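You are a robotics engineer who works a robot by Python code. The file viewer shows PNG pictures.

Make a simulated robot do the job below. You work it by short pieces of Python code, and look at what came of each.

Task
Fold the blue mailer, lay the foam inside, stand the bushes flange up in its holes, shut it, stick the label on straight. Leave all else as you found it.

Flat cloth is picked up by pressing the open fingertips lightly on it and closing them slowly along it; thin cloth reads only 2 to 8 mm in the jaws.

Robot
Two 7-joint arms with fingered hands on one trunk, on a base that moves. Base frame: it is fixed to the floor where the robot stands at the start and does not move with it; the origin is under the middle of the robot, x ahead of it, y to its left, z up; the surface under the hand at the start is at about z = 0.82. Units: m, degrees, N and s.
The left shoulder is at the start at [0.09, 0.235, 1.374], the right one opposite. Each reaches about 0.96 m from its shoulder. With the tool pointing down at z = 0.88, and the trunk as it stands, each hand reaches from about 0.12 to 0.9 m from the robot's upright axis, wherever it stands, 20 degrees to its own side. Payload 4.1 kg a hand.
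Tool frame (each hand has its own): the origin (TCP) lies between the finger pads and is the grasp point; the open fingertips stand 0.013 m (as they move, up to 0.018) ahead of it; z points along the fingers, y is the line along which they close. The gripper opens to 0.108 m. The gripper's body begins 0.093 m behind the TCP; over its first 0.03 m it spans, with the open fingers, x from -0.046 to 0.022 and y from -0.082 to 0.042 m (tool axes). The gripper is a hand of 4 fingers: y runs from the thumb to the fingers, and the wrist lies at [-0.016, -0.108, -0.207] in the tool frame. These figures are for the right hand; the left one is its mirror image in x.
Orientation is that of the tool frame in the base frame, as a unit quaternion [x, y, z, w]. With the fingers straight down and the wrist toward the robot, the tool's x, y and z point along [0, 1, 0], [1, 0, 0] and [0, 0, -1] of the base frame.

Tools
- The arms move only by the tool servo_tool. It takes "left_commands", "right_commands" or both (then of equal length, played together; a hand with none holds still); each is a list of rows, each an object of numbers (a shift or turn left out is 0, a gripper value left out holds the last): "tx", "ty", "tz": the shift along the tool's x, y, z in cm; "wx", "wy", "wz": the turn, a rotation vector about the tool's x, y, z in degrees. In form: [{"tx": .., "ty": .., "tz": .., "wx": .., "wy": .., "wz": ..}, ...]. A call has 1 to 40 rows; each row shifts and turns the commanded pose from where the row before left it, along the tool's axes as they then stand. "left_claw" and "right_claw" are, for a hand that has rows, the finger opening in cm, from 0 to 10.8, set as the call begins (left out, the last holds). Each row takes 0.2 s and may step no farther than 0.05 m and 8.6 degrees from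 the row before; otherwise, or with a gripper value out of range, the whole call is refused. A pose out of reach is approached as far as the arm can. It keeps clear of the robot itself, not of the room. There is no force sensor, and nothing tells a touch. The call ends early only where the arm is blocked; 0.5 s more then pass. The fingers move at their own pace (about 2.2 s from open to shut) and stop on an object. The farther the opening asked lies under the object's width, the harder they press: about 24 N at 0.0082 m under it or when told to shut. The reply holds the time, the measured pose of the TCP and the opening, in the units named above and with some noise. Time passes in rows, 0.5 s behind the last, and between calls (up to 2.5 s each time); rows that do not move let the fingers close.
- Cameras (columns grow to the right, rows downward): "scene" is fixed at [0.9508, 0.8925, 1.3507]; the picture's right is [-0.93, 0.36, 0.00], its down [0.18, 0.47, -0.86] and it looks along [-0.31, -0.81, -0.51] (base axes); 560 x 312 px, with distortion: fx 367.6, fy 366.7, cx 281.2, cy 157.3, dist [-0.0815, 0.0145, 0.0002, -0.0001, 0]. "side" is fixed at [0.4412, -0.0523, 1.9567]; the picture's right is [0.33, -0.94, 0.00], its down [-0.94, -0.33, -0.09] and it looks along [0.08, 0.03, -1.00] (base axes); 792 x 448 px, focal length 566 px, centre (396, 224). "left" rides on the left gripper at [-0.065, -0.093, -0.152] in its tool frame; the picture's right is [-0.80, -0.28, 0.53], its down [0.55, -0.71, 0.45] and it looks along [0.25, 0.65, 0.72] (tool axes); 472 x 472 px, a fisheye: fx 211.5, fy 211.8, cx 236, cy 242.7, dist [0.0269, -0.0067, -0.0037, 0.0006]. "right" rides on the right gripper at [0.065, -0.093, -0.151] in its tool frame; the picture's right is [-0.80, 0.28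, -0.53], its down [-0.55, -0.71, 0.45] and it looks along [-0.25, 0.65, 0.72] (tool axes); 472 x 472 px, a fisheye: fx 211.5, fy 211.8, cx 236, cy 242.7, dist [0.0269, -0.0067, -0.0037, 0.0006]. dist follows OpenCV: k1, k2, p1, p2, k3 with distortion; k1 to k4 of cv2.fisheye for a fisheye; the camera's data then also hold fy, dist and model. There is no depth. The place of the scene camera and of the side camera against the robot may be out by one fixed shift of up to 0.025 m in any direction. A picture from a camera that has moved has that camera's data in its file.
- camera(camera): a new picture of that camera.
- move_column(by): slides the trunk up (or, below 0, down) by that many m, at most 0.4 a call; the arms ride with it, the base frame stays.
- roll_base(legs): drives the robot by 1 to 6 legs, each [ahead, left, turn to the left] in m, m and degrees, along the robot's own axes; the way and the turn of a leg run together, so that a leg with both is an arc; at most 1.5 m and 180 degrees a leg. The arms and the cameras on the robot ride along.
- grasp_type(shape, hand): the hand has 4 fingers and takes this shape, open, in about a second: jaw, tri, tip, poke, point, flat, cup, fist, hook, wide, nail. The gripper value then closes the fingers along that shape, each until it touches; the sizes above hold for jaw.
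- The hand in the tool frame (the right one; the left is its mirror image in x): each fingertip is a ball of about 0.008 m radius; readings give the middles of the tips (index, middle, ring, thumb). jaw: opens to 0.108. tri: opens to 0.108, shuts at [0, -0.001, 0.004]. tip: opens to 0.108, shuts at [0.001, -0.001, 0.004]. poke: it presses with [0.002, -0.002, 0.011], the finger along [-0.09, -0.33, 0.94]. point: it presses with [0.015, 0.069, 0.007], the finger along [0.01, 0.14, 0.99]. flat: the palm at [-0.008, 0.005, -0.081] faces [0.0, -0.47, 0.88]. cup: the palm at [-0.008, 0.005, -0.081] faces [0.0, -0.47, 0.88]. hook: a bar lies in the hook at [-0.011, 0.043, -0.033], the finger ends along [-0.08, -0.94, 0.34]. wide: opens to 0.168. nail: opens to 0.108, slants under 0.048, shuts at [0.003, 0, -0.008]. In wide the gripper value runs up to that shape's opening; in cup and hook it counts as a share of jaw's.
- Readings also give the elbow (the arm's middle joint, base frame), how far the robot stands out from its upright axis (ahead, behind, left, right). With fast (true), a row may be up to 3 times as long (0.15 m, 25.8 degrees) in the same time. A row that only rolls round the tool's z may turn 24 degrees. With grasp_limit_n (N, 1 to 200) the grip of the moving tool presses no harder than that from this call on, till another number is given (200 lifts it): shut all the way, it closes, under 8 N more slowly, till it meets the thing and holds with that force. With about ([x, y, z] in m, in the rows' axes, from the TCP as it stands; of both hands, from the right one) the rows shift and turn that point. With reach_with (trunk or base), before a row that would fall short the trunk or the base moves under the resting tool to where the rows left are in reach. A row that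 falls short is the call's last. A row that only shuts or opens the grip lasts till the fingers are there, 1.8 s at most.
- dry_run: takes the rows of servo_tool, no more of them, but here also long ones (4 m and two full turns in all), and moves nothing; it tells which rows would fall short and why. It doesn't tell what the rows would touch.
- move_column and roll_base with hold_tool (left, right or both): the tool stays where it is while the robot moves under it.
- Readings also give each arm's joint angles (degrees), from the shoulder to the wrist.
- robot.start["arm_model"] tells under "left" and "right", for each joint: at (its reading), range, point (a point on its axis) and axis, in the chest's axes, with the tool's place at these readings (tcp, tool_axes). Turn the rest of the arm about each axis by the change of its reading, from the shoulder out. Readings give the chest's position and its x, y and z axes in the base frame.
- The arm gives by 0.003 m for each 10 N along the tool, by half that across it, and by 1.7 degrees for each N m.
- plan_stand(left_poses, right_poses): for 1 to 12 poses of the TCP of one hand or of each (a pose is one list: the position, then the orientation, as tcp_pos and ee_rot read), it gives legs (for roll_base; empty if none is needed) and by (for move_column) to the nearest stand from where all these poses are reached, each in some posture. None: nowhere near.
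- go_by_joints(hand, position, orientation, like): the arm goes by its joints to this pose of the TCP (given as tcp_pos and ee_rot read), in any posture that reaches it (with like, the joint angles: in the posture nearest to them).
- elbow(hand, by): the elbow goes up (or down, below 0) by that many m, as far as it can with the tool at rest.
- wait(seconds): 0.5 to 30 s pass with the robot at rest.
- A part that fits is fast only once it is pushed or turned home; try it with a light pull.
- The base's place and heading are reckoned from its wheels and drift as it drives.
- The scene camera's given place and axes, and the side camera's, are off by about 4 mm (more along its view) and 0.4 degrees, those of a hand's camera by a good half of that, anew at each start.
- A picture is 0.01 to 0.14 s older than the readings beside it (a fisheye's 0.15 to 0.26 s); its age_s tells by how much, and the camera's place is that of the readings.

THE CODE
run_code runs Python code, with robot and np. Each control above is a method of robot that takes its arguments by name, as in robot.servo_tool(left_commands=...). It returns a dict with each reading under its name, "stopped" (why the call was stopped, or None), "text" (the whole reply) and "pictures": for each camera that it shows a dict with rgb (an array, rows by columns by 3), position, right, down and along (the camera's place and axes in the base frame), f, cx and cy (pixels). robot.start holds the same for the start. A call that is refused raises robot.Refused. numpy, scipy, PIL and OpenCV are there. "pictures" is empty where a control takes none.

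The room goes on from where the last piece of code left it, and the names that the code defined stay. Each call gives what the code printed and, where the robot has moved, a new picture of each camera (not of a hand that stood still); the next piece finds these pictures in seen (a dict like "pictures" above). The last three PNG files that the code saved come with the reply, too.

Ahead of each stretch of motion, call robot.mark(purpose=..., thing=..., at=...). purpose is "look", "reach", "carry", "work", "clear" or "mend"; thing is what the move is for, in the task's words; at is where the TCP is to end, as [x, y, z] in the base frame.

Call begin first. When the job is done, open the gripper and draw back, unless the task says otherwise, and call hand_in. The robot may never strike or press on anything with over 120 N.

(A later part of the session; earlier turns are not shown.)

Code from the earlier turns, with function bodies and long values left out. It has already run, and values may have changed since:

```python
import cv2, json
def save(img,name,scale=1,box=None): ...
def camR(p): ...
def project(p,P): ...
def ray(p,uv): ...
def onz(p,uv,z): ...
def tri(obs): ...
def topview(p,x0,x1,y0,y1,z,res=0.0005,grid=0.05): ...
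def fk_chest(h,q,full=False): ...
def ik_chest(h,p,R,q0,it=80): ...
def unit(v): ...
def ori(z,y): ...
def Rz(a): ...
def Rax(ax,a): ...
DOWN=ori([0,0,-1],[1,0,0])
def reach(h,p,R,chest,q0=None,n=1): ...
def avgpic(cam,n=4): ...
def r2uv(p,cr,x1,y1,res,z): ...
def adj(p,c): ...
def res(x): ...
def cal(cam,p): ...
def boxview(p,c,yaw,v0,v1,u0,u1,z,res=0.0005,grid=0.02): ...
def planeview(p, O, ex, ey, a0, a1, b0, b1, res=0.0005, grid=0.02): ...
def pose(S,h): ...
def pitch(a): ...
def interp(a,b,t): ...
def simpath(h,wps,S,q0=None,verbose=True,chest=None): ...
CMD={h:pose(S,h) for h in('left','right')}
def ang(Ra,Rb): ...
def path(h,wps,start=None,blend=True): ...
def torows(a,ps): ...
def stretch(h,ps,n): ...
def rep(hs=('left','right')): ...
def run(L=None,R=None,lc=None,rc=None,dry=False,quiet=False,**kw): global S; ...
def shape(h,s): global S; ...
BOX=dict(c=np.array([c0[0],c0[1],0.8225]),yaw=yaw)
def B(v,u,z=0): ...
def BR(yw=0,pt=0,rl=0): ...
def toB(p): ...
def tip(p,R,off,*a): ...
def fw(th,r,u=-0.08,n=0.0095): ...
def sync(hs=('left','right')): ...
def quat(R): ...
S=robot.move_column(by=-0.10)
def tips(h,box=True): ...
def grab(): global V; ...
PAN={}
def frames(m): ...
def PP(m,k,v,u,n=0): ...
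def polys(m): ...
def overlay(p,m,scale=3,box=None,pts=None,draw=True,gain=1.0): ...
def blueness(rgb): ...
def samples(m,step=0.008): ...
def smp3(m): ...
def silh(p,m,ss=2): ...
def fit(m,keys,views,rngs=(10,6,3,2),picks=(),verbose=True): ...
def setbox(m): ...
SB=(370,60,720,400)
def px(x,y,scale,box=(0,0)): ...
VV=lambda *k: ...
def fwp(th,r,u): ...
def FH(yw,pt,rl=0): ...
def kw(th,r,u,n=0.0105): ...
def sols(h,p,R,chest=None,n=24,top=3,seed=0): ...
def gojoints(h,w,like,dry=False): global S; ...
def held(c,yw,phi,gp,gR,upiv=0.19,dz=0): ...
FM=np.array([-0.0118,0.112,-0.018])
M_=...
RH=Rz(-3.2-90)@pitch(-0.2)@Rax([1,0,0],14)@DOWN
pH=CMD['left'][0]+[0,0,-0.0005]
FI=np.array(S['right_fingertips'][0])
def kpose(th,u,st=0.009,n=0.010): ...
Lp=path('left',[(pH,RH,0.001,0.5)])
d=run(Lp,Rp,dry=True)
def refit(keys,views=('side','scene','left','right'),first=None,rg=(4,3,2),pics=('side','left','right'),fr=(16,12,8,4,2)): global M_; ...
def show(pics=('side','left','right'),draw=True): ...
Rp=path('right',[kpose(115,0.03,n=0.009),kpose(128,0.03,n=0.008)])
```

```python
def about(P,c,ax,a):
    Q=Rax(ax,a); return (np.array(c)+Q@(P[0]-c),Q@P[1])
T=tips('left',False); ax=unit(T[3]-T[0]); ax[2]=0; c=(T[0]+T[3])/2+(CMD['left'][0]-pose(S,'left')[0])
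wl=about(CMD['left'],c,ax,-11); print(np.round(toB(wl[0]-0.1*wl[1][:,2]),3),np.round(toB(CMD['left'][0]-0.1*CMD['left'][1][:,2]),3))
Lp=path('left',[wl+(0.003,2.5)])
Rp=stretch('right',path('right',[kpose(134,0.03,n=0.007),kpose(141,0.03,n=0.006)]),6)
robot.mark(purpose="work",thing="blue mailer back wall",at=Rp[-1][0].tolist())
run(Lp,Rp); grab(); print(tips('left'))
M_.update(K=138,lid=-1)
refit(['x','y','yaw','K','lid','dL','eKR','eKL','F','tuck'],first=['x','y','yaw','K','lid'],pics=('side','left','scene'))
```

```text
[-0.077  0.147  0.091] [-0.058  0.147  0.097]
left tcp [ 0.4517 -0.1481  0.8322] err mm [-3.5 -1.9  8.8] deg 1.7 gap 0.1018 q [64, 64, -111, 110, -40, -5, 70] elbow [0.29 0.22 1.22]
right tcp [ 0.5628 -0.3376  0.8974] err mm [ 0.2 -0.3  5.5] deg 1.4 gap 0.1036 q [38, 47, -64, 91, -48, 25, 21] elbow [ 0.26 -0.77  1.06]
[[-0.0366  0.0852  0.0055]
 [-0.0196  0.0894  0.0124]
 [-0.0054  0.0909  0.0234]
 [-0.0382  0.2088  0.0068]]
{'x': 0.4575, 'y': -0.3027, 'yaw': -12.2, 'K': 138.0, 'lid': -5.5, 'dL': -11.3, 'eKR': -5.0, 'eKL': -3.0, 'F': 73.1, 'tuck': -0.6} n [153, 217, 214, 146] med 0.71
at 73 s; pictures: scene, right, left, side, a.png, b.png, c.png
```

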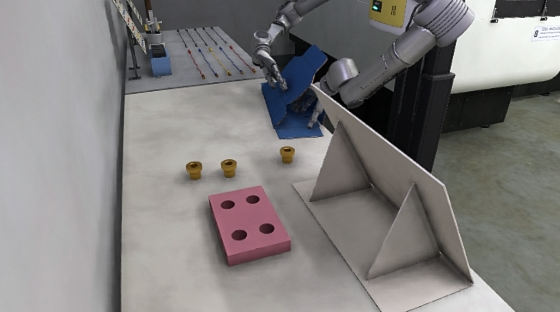

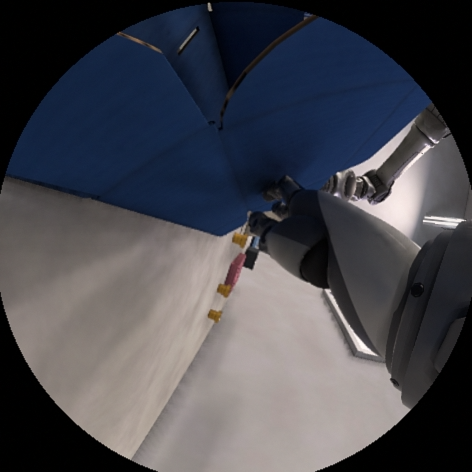

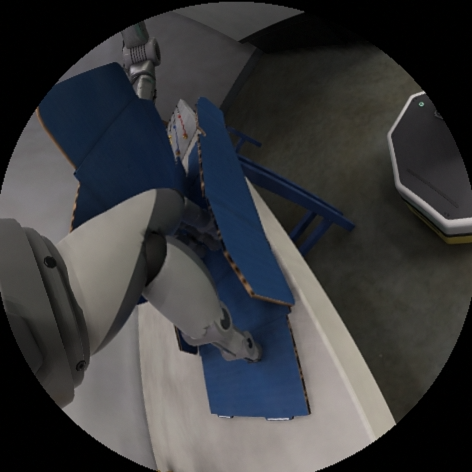

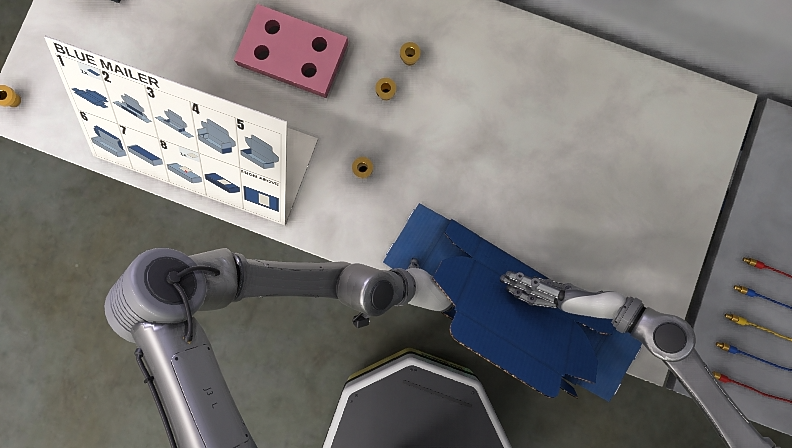

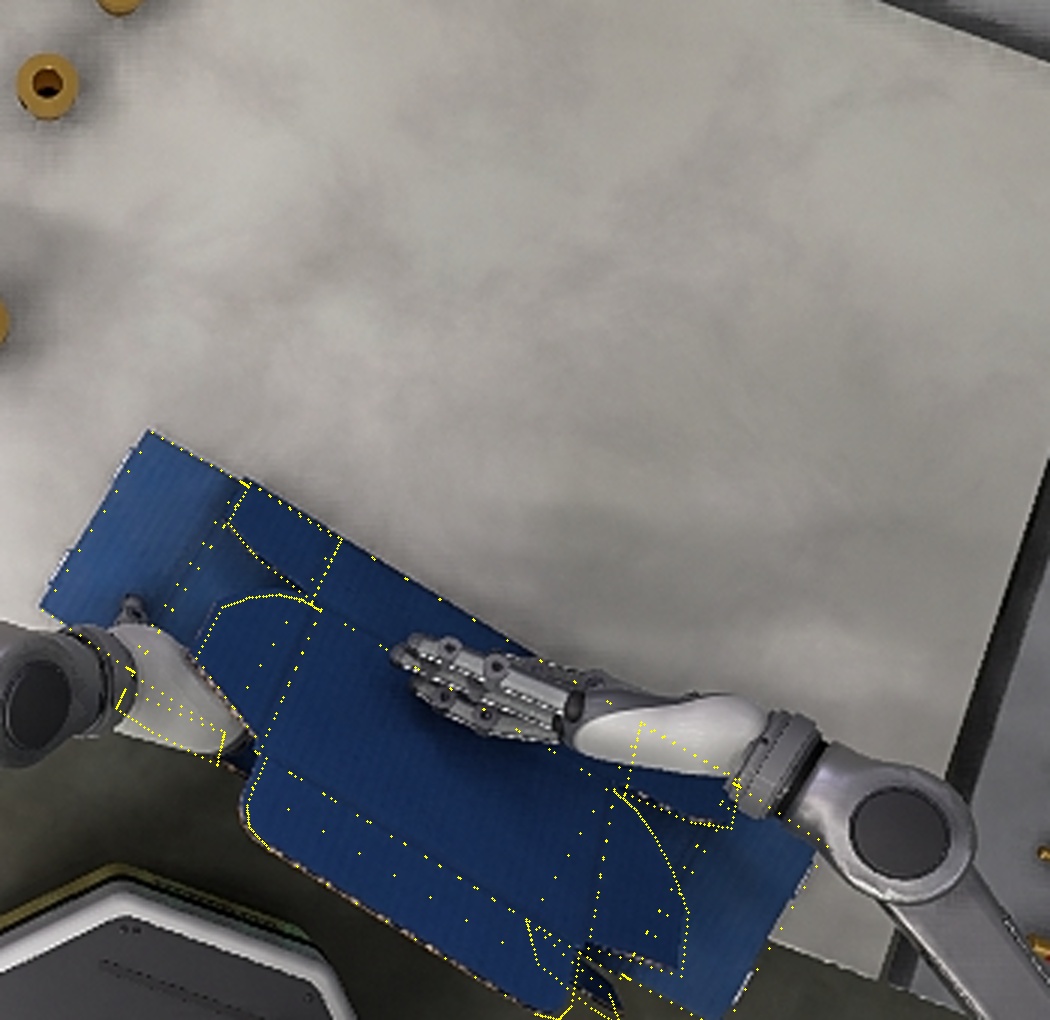

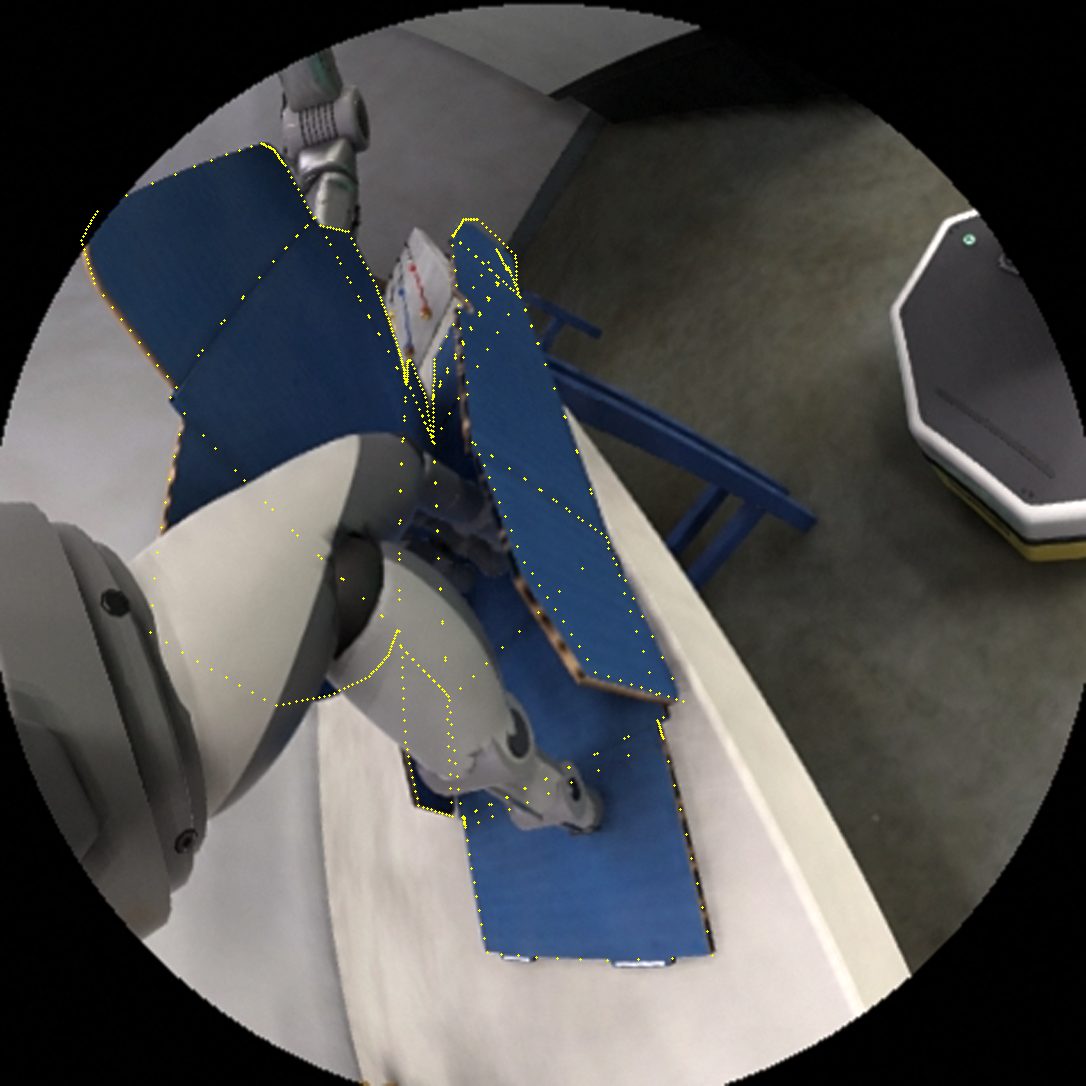

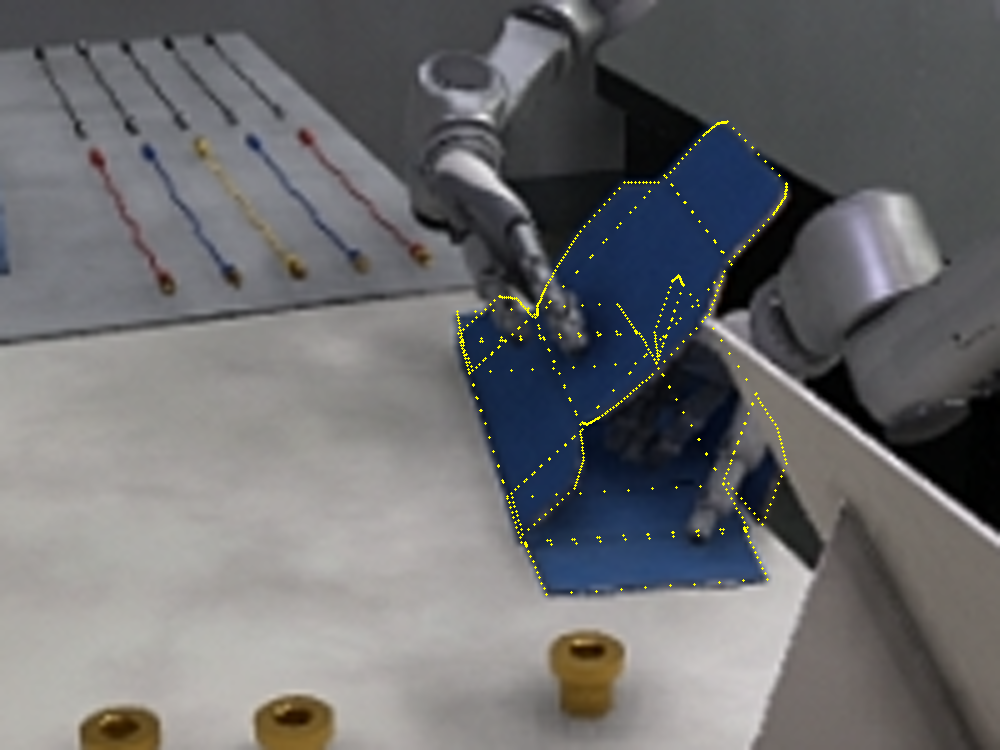

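```python
S=robot.wait(seconds=12); rep()
wl=about(CMD['left'],c,ax,11)
Lp=path('left',[wl+(0.003,2.5)])
Rp=path('right',[kpose(120,0.03,0.012),kpose(100,0.025,0.012),kpose(85,0.02,0.012),kpose(72,0.0,0.012),kpose(64,-0.04,0.015,n=0.012)])
print(np.round([toB(p+R@[0.065,-0.093,-0.151]) for p,R in Rp[-3:]],3))
robot.mark(purpose="clear",thing="blue mailer back wall",at=Rp[-1][0].tolist())
run(Lp,Rp); grab(); print(tips('right'))
M_.update(K=68,lid=0,dL=0,eKL=0,eKR=0,F=78)
refit(['x','y','yaw','K','lid','dL','eKR','eKL','F','tuck'],first=['x','y','yaw','K'],pics=('side','left','right'))
```

```text
left tcp [ 0.4522 -0.1478  0.8325] err mm [-3.  -1.6  9.1] deg 1.9 gap 0.1026 q [64, 64, -110, 110, -40, -5, 70] elbow [0.29 0.23 1.22]
right tcp [ 0.5617 -0.3381  0.8992] err mm [-0.9 -0.8  7.3] deg 1.8 gap 0.1036 q [38, 47, -64, 91, -47, 26, 21] elbow [ 0.26 -0.77  1.06]
[[ 0.192 -0.237  0.068]
 [ 0.197 -0.251  0.066]
 [ 0.201 -0.265  0.063]]
left tcp [ 0.4546 -0.1487  0.8327] err mm [-1.2 -2.4  9.2] deg 1.7 gap 0.1014 q [73, 61, -118, 107, -31, 4, 74] elbow [0.32 0.2  1.25]
right tcp [ 0.6628 -0.4262  0.8841] err mm [-1.6 -0.   1.4] deg 0.2 gap 0.0 q [43, 40, -58, 56, -31, 58, 9] elbow [ 0.29 -0.73  1.06]
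[[ 0.1329 -0.0366  0.075 ]
 [ 0.1371 -0.0185  0.0939]
 [ 0.1477 -0.0218  0.1169]
 [ 0.1655 -0.073   0.0702]]
{'x': 0.4566, 'y': -0.3019, 'yaw': -12.8, 'K': 79.5, 'lid': -2.1, 'dL': -0.5, 'eKR': -3.4, 'eKL': -0.7, 'F': 77.6, 'tuck': 0.9} n [205, 286, 230, 167] med 0.73
at 91 s; pictures: scene, right, left, side, a.png, b.png, c.png
```

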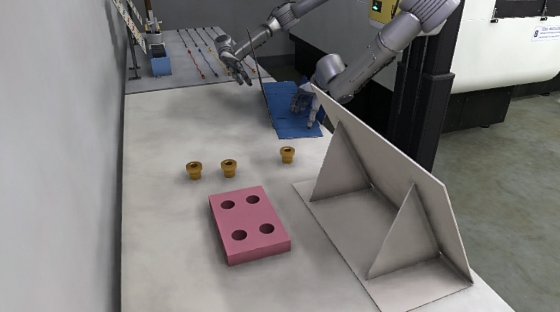

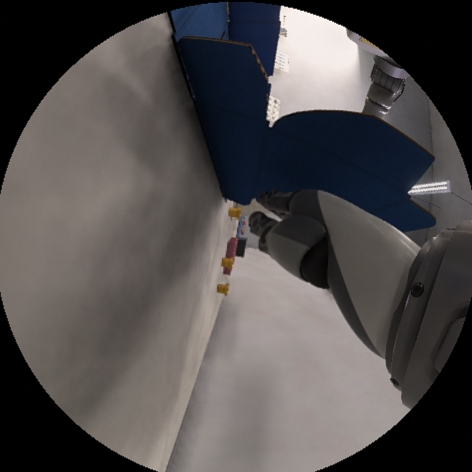

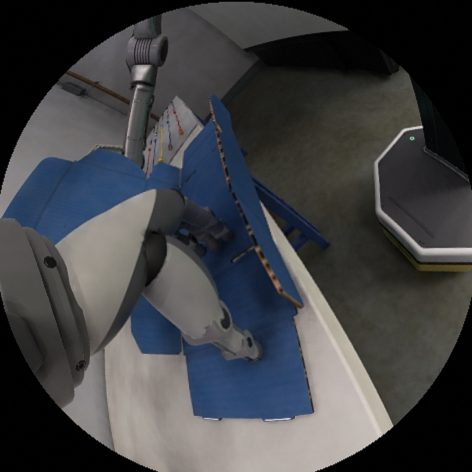

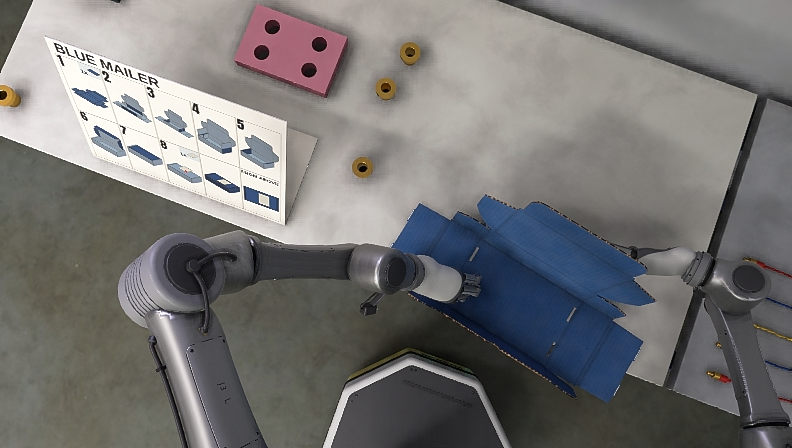

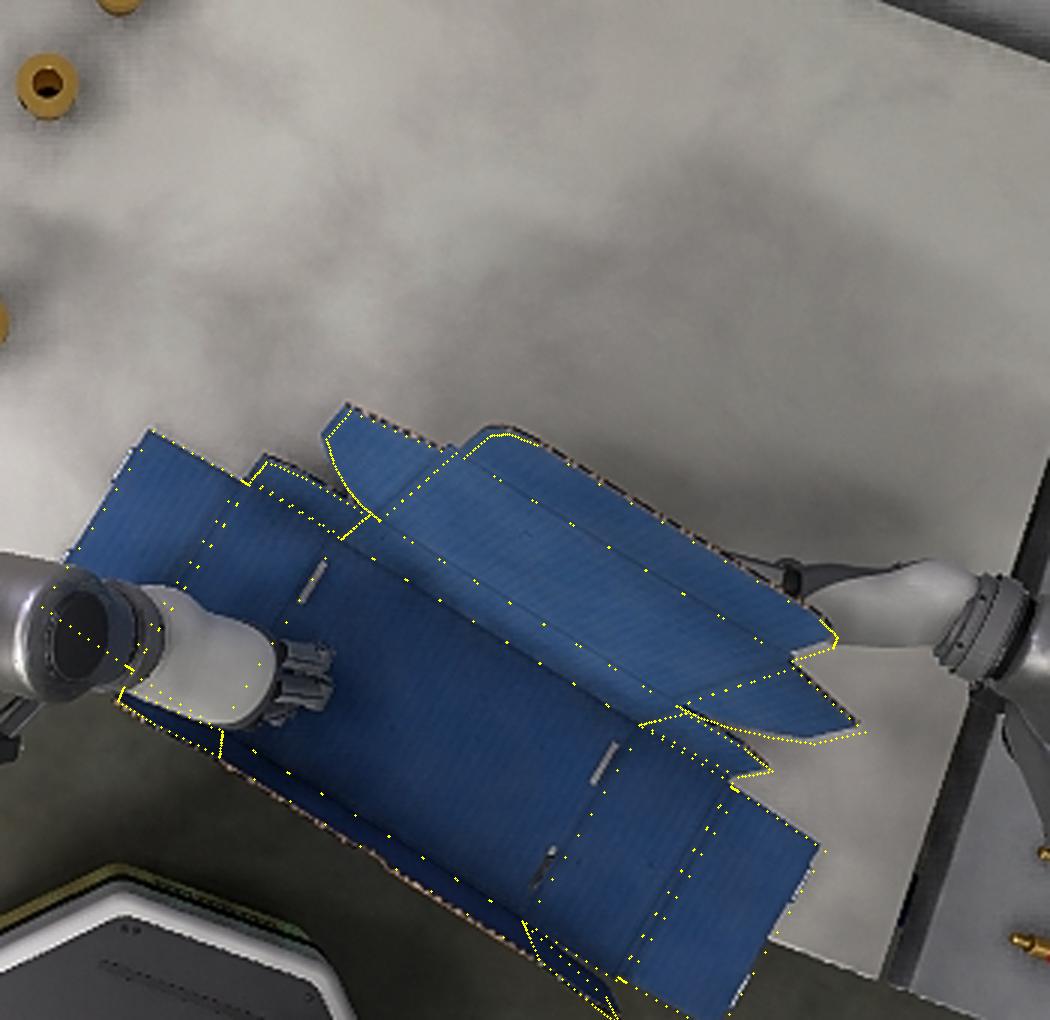

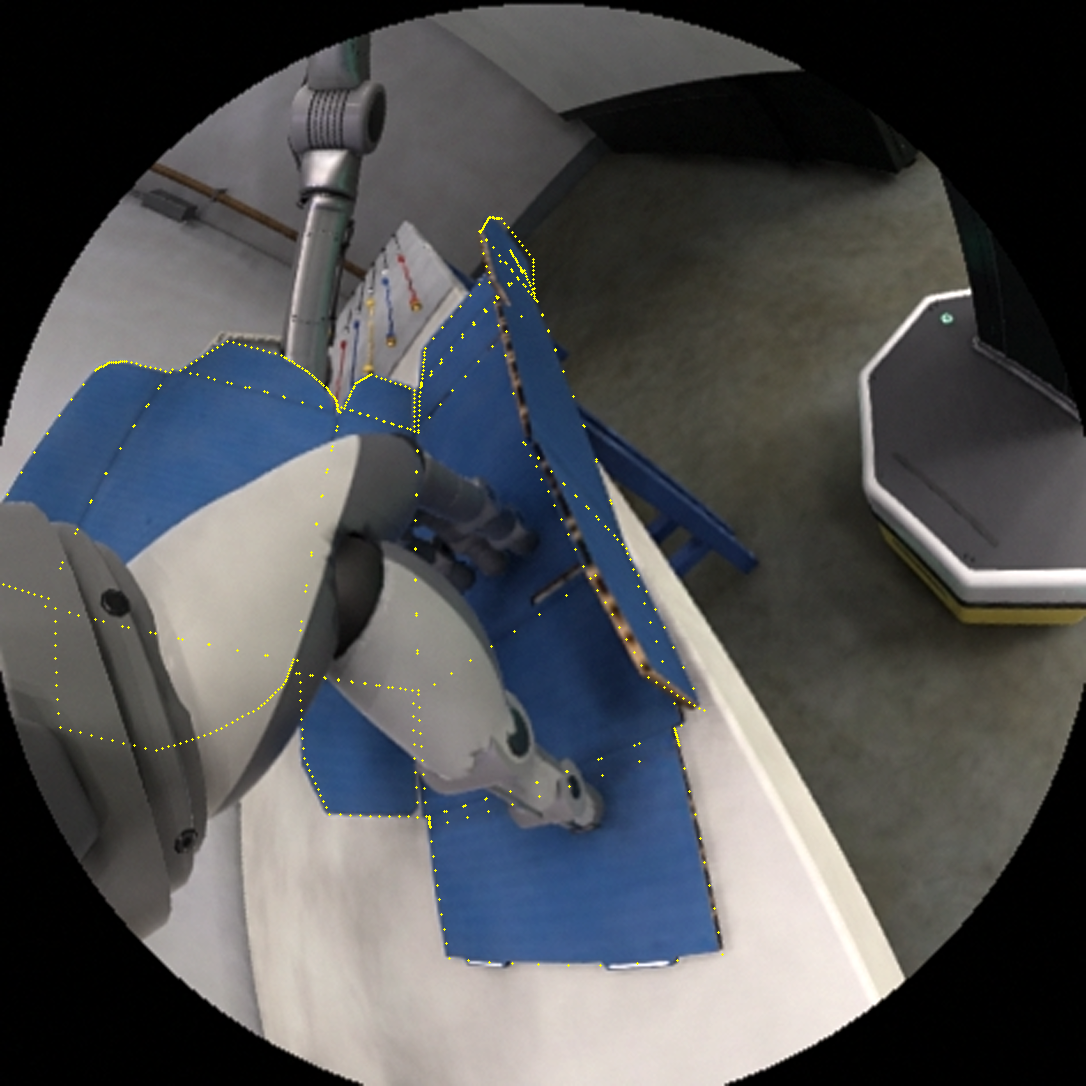

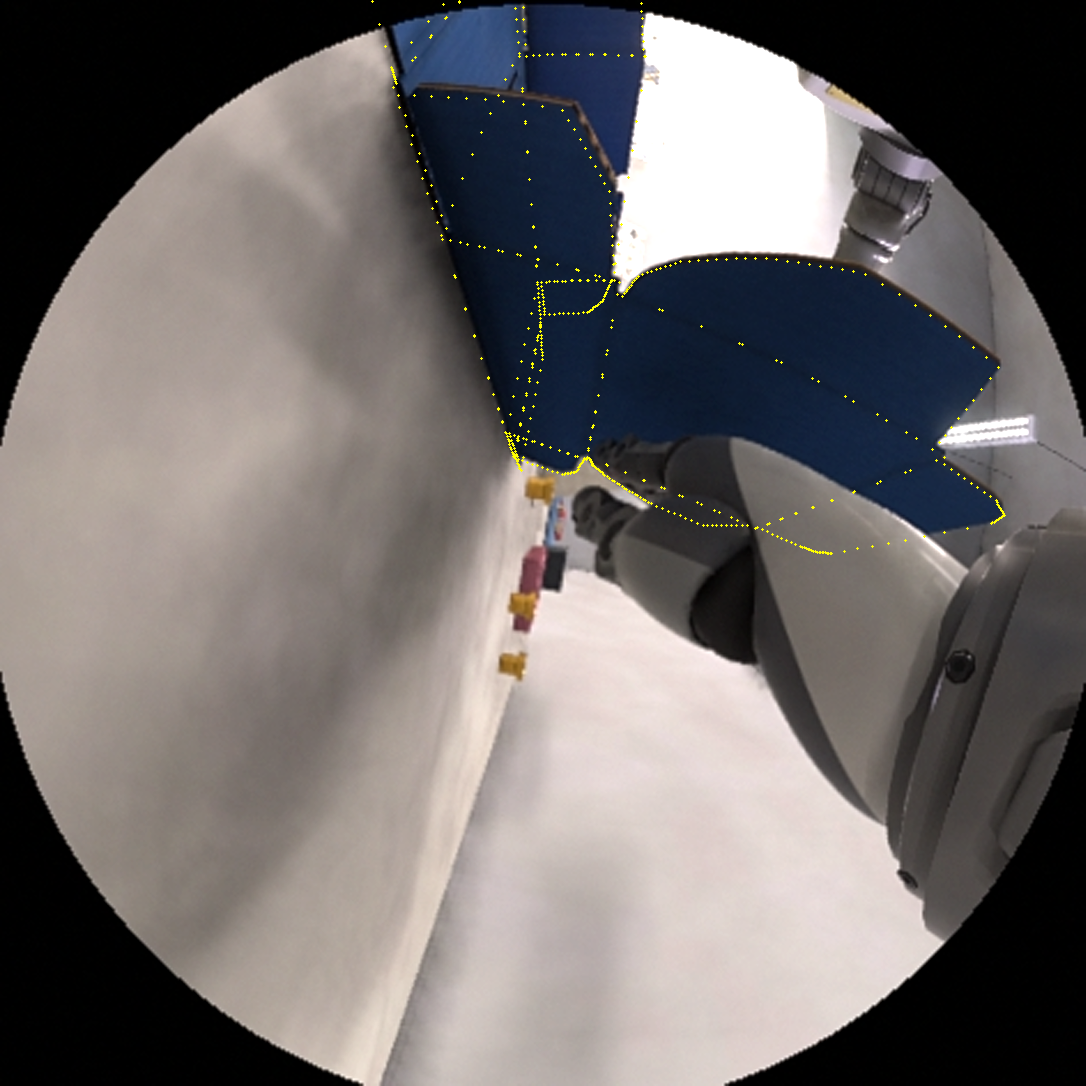

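```python
def chain(a,b,La,Lb,out):
    d=b-a; L=np.linalg.norm(d); L=min(L,La+Lb-1e-4); e=unit(d); s=(La*La-Lb*Lb+L*L)/(2*L); hh=np.sqrt(max(La*La-s*s,0)); n=unit(out-e*(out@e)); return a+e*s+n*hh
def jawtips(g):
    y=g/2+0.0078; return np.array([[.009,y-.0005,.004],[-.01,y,.004],[-.028,y,0],[0.001-0.008*(g/0.108)**2,-y,.0025]])
FLAT=np.array([[0.012,0.101,-0.022],[-0.012,0.112,-0.018],[-0.036,0.106,-0.026],[0.0143,0.053,-0.030]])
def handsph(h,T):
    T=np.array(T,float); sx=1 if h=='right' else -1; o=[]
    def seg(a,b,ra,rb,n,name):
        for t in np.linspace(0,1,n): o.append((name,a+(b-a)*t,ra+(rb-ra)*t))
    MC=np.array([[.011,.027,-.082],[-.011,.031,-.087],[-.033,.028,-.086]])
    for i,(La,Lb,nm) in enumerate([(.048,.049,'idx'),(.055,.052,'mid'),(.052,.049,'rng')]):
        pip=chain(MC[i],T[i],La,Lb,np.array([0,1,-.5])); seg(MC[i],pip,.0115,.0105,5,nm); seg(pip,T[i],.0105,.008,6,nm+'T')
    cm=np.array([0.0,-.036,-.108]); mp=chain(cm,T[3],.058,.060,np.array([0,-1,.6])) if T[3][1]>-0.02 else cm+(T[3]-cm)*0.48+[0,0.002,0]
    seg(cm,mp,.02,.013,5,'thb'); seg(mp,T[3],.0125,.008,7,'thbT')
    for x in(.006,-.013,-.032): seg(np.array([x,.022,-.092]),np.array([x*.7-.004,-.05,-.128]),.018,.022,6,'palm')
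    o+= [('flange',np.array([-.016,-.07,-.157]),.038),('wrist',np.array([-.016,-.108,-.207]),.058),('cam',np.array([.066,-.098,-.158]),.021),('cam',np.array([.04,-.09,-.17]),.015)]
    return [n for n,_,_ in o],np.array([p for _,p,_ in o])*[sx,1,1],np.array([r for _,_,r in o])
def pdist(m,k,P,T=None):
    R,t=(T or frames(m))[k]; Q=(P-t)@R; poly=np.array(PAN[k][3],np.float32)
    d=np.array([max(0,-cv2.pointPolygonTest(poly*1000,(float(q[0]*1000),float(q[1]*1000)),True))/1000 for q in Q]); return np.hypot(d,Q[:,2])
def clear(h,w,T,m,lim=0.008,skip=()):
    nm,C,r=handsph(h,T); P=C@w[1].T+w[0]; Fr=frames(m); out=[]
    for k in PAN:
        if k in skip: continue
        d=pdist(m,k,P,Fr)-r-0.0012; i=d.argmin()
        if d[i]<lim: out.append('%s:%s %.0f'%(k,nm[i],d[i]*1e3))
    d=np.where(P[:,0]+r>0.40,P[:,2]-r-0.821,1); i=d.argmin()
    if d[i]<lim: out.append('table:%s %.0f'%(nm[i],d[i]*1e3))
    return out
def hh(wl,Tl,wr,Tr):
    n1,C1,r1=handsph('left',Tl); n2,C2,r2=handsph('right',Tr); D=np.linalg.norm((C1@wl[1].T+wl[0])[:,None]-(C2@wr[1].T+wr[0])[None],axis=2)-r1[:,None]-r2[None]; i,j=np.unravel_index(D.argmin(),D.shape); return '%s-%s %.0f'%(n1[i],n2[j],D[i,j]*1e3)
def drawhand(im,p,h,w,T,scale,box=(0,0)):
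    nm,C,r=handsph(h,T); P=C@w[1].T+w[0]
    for q,rr in zip(P,r):
        a=project(p,q); b=project(p,q+unit(np.cross(q-p['position'],[0.1,0.2,1]))*rr)
        cv2.circle(im,tuple(np.round((a-box[:2]+.5)*scale).astype(int).tolist()),int(np.linalg.norm(a-b)*scale),(255,80,0),1)
    return im
def curT(h): return np.array(S[h+'_fingertips'])*([1,1,1] if h=='right' else [-1,1,1])
im=overlay(V['side'],M_,4,(330,190,792,400),draw=False)
for h in('left','right'): drawhand(im,V['side'],h,pose(S,h),curT(h),4,np.array([330,190]))
save(im,'a.png')
im=overlay(V['scene'],M_,7,(200,20,370,150),draw=False)
for h in('left','right'): drawhand(im,V['scene'],h,pose(S,h),curT(h),7,np.array([200,20]))
save(im,'b.png')
setbox(M_)
def earw(k,ph,wall,a,b,R,off,st=0.009,n=-0.0095):
    sv=1 if k[1]=='K' else -1; su=1 if k[2]=='L' else -1
    m=dict(M_); m[k]=ph; m[k[1]]=wall
    return tip(PP(m,k,sv*(0.0765+b),su*(0.1175+a),n),R,off,st,5),m
for R_,nm in((FH(95,5,-60),'roll-60'),(FH(90,0,0),'roll0')):
  print(nm)
  for k in('eKR','eFR'):
    for ph in(0,45,90,120,150):
        w,m=earw(k,ph,84 if ph<100 else 80,0.052,0.04,R_,FM); print(' ',k,ph,clear('right',w,FLAT,m))
```

```text
roll-60
  eKR 0 ['eKR:idxT -4']
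  eKR 45 ['eKR:midT 0']
  eKR 90 ['eKR:rngT -5']
  eKR 120 ['eKR:rngT -5']
  eKR 150 ['eKR:rngT -4']
  eFR 0 ['eFR:rngT -7']
  eFR 45 ['eFR:rngT -4']
  eFR 90 ['eFR:rngT -1']
  eFR 120 ['eFR:midT 0']
  eFR 150 ['eFR:midT 0']
roll0
  eKR 0 ['eKR:midT -2']
  eKR 45 ['eKR:idxT -5']
  eKR 90 ['eKR:midT 0']
  eKR 120 ['eKR:rngT -6']
  eKR 150 ['K:rngT 3', 'lid:rngT 5', 'eKR:rngT -8', 'dR:rngT 8']
  eFR 0 ['eFR:midT -2']
  eFR 45 ['eFR:rngT -5']
  eFR 90 ['eFR:midT 0']
  eFR 120 ['eFR:idxT -2']
  eFR 150 ['F:idxT 2', 'eFR:idxT -9']
at 91 s; pictures: a.png, b.png
```

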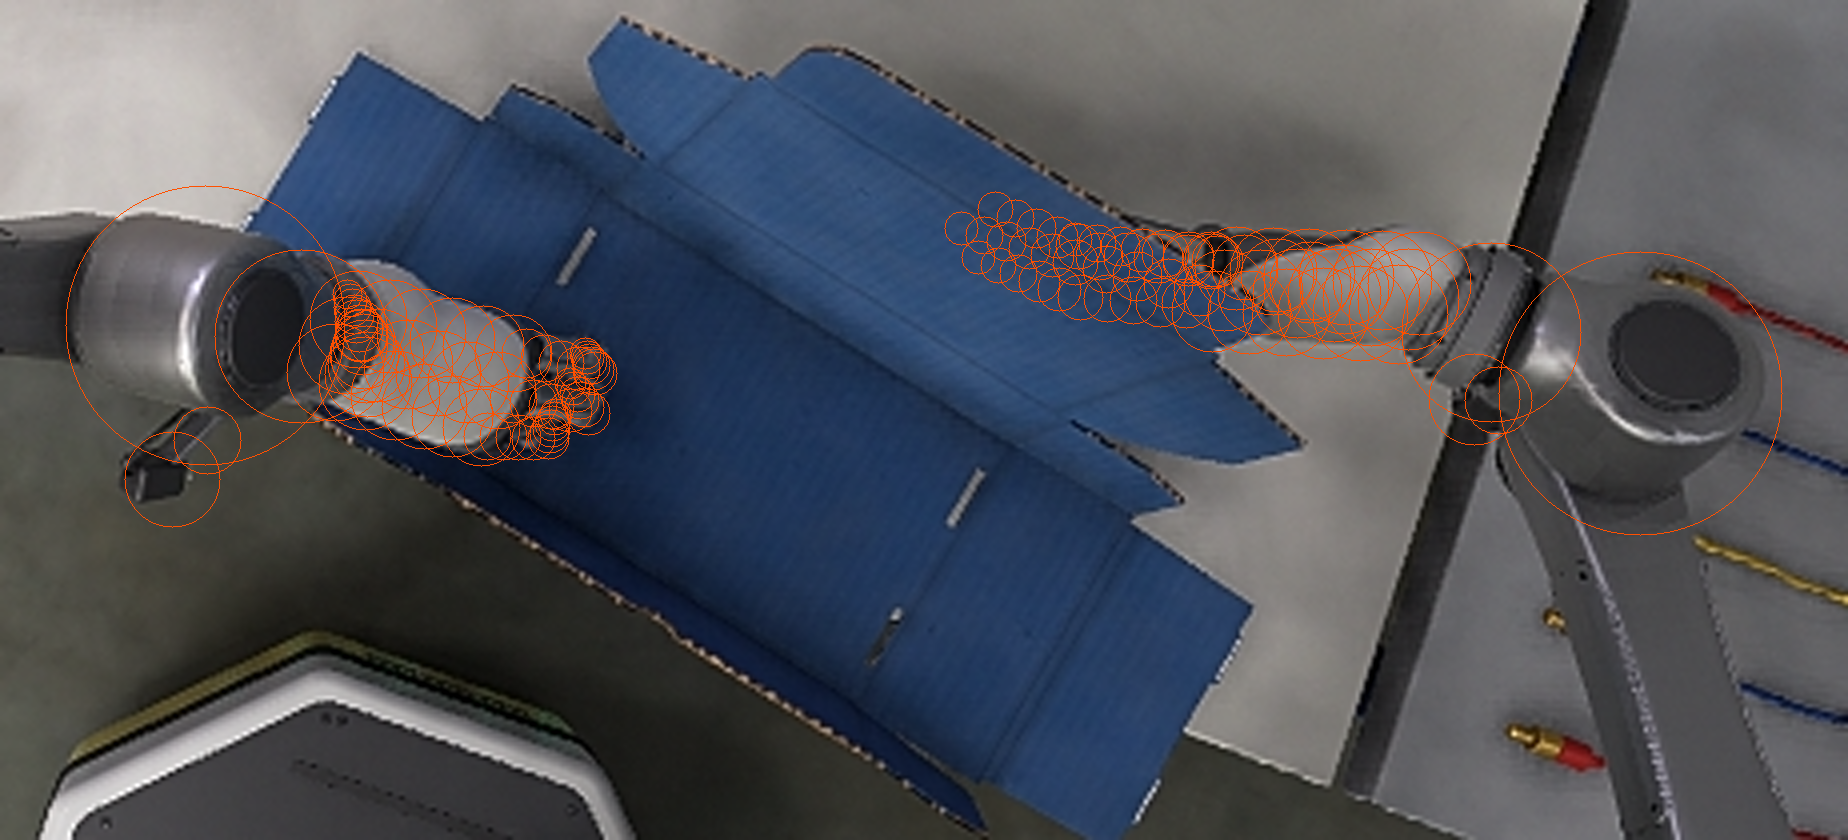

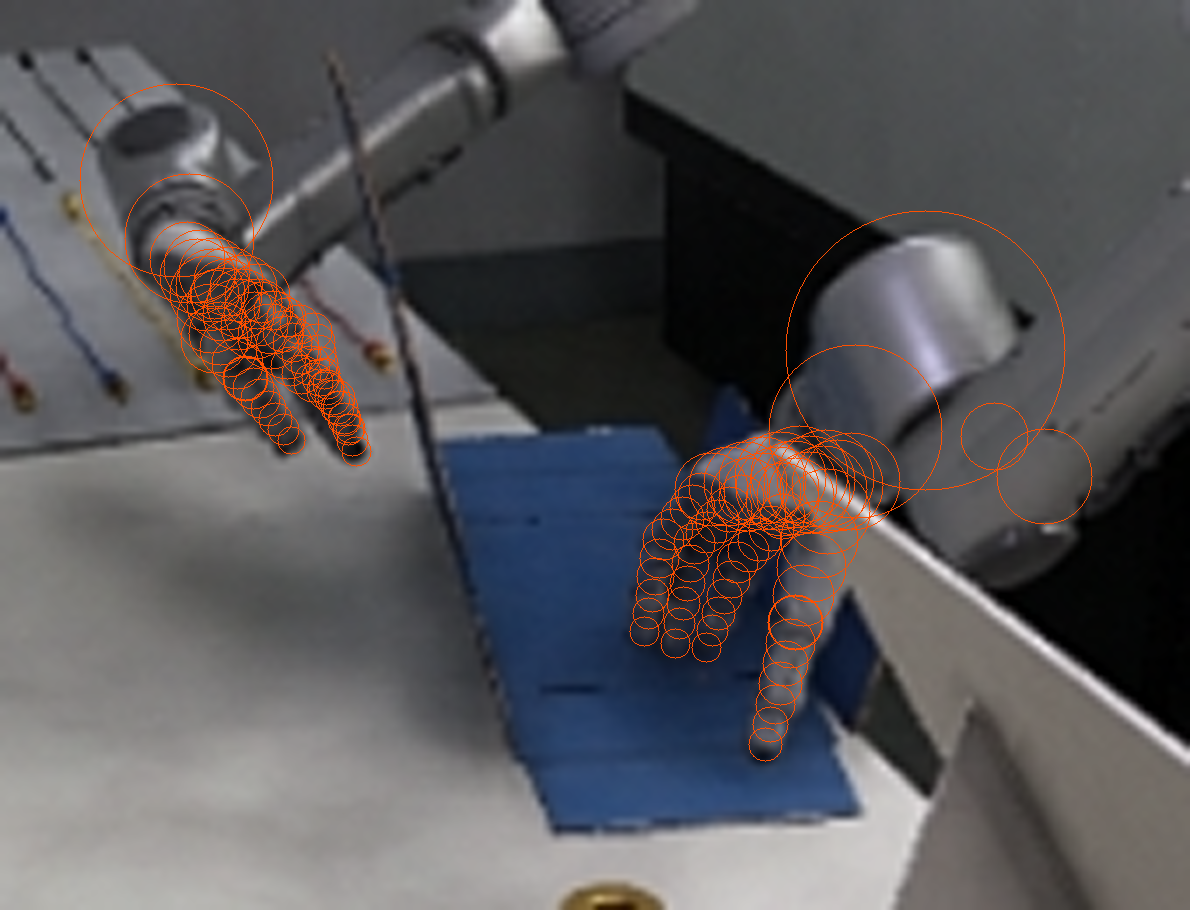

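```python
def chk(h,ps,T,m,every=1,lim=0.006,skip=()):
    for i,w in enumerate(ps):
        if i%every==0:
            c_=clear(h,w,T,m,lim,skip)
            if c_: print('  row',i,c_)
RE=FH(97,6,-60)
RH=BR(-90,-1.3,2)
p0,R0=CMD['left']
Lp=path('left',[(p0+[0,0,0.022],R0,0.008),(B(0.0,0.075,0.024),RH,0.02),(B(0.0,0.075,0.003),RH,0.006)])
w0,m0=earw('eKR',-3,79,0.054,0.04,RE,FM,n=-0.025)
pre=path('right',[tip(B(0.135,-0.12,0.065),FH(102,16,-61),FM,0.02),w0[:2]+(0.015,)])
pre=stretch('right',pre,max(len(pre),len(Lp)))
chk('right',pre,FLAT,M_); chk('left',Lp,jawtips(.108),M_,skip=('base','oL','iL','tL'))
ws=[earw('eKR',ph,np.interp(ph,[0,30,90,120],[81,88,85,79]),0.052,0.04,RE,FM,0.01)[0] for ph in(0,20,45,70,95,120,146)]
Rp=pre+path('right',ws,start=pre[-1]); print(len(Lp),len(Rp),hh(Lp[-1],jawtips(.108),Rp[-1],FLAT))
d=run(Lp,Rp,dry=True)
if 'every row' in d['text']:
    robot.mark(purpose="work",thing="blue mailer ears",at=Rp[-1][0].tolist())
    run(Lp,Rp); grab(); print(tips('left'),tips('right'))
    M_.update(eKR=148)
    refit(['x','y','yaw','K','lid','F'],first=['x','y','yaw','K'],pics=('side','left','right'))
```

```text
row 0 ['table:idxT -4']
  row 1 ['table:idxT 3']
  row 8 ['table:idxT 3']
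  row 9 ['table:idxT -2']
  row 10 ['table:idxT -8']
11 27 rng-rngT 72
every row is in reach
left fingertips at the last pose, as now bent (base frame): [[0.451, -0.286, 0.82], [0.469, -0.291, 0.821], [0.486, -0.295, 0.826], [0.493, -0.173, 0.826]]
right fingertips at the last pose, as now bent (base frame): [[0.473, -0.411, 0.858], [0.485, -0.391, 0.869], [0.498, -0.39, 0.891], [0.488, -0.456, 0.869]]
left tcp [ 0.473  -0.2298  0.8338] err mm [-0.2 -1.1  7.3] deg 2.0 gap 0.1049 q [79, 46, -118, 92, -28, 23, 82] elbow [0.39 0.11 1.24]
right tcp [ 0.5413 -0.4896  0.8681] err mm [-2.8 -1.5  1.9] deg 0.4 gap 0.0 q [42, 65, -71, 95, -55, 26, 40] elbow [ 0.23 -0.84  1.15]
[[-0.0081  0.0128  0.0067]
 [ 0.0095  0.0124  0.0078]
 [ 0.0269  0.0115  0.0124]
 [ 0.007   0.1346  0.0082]] [[ 0.0399 -0.1043  0.0349]
 [ 0.0415 -0.0814  0.048 ]
 [ 0.0464 -0.0756  0.077 ]
 [ 0.0649 -0.1449  0.0464]]
{'x': 0.458, 'y': -0.298, 'yaw': -12.8, 'K': 72.3, 'lid': -0.2, 'F': 77.2} n [218, 308, 122, 134] med 0.51
at 100 s; pictures: scene, right, left, side, a.png, b.png, c.png
```

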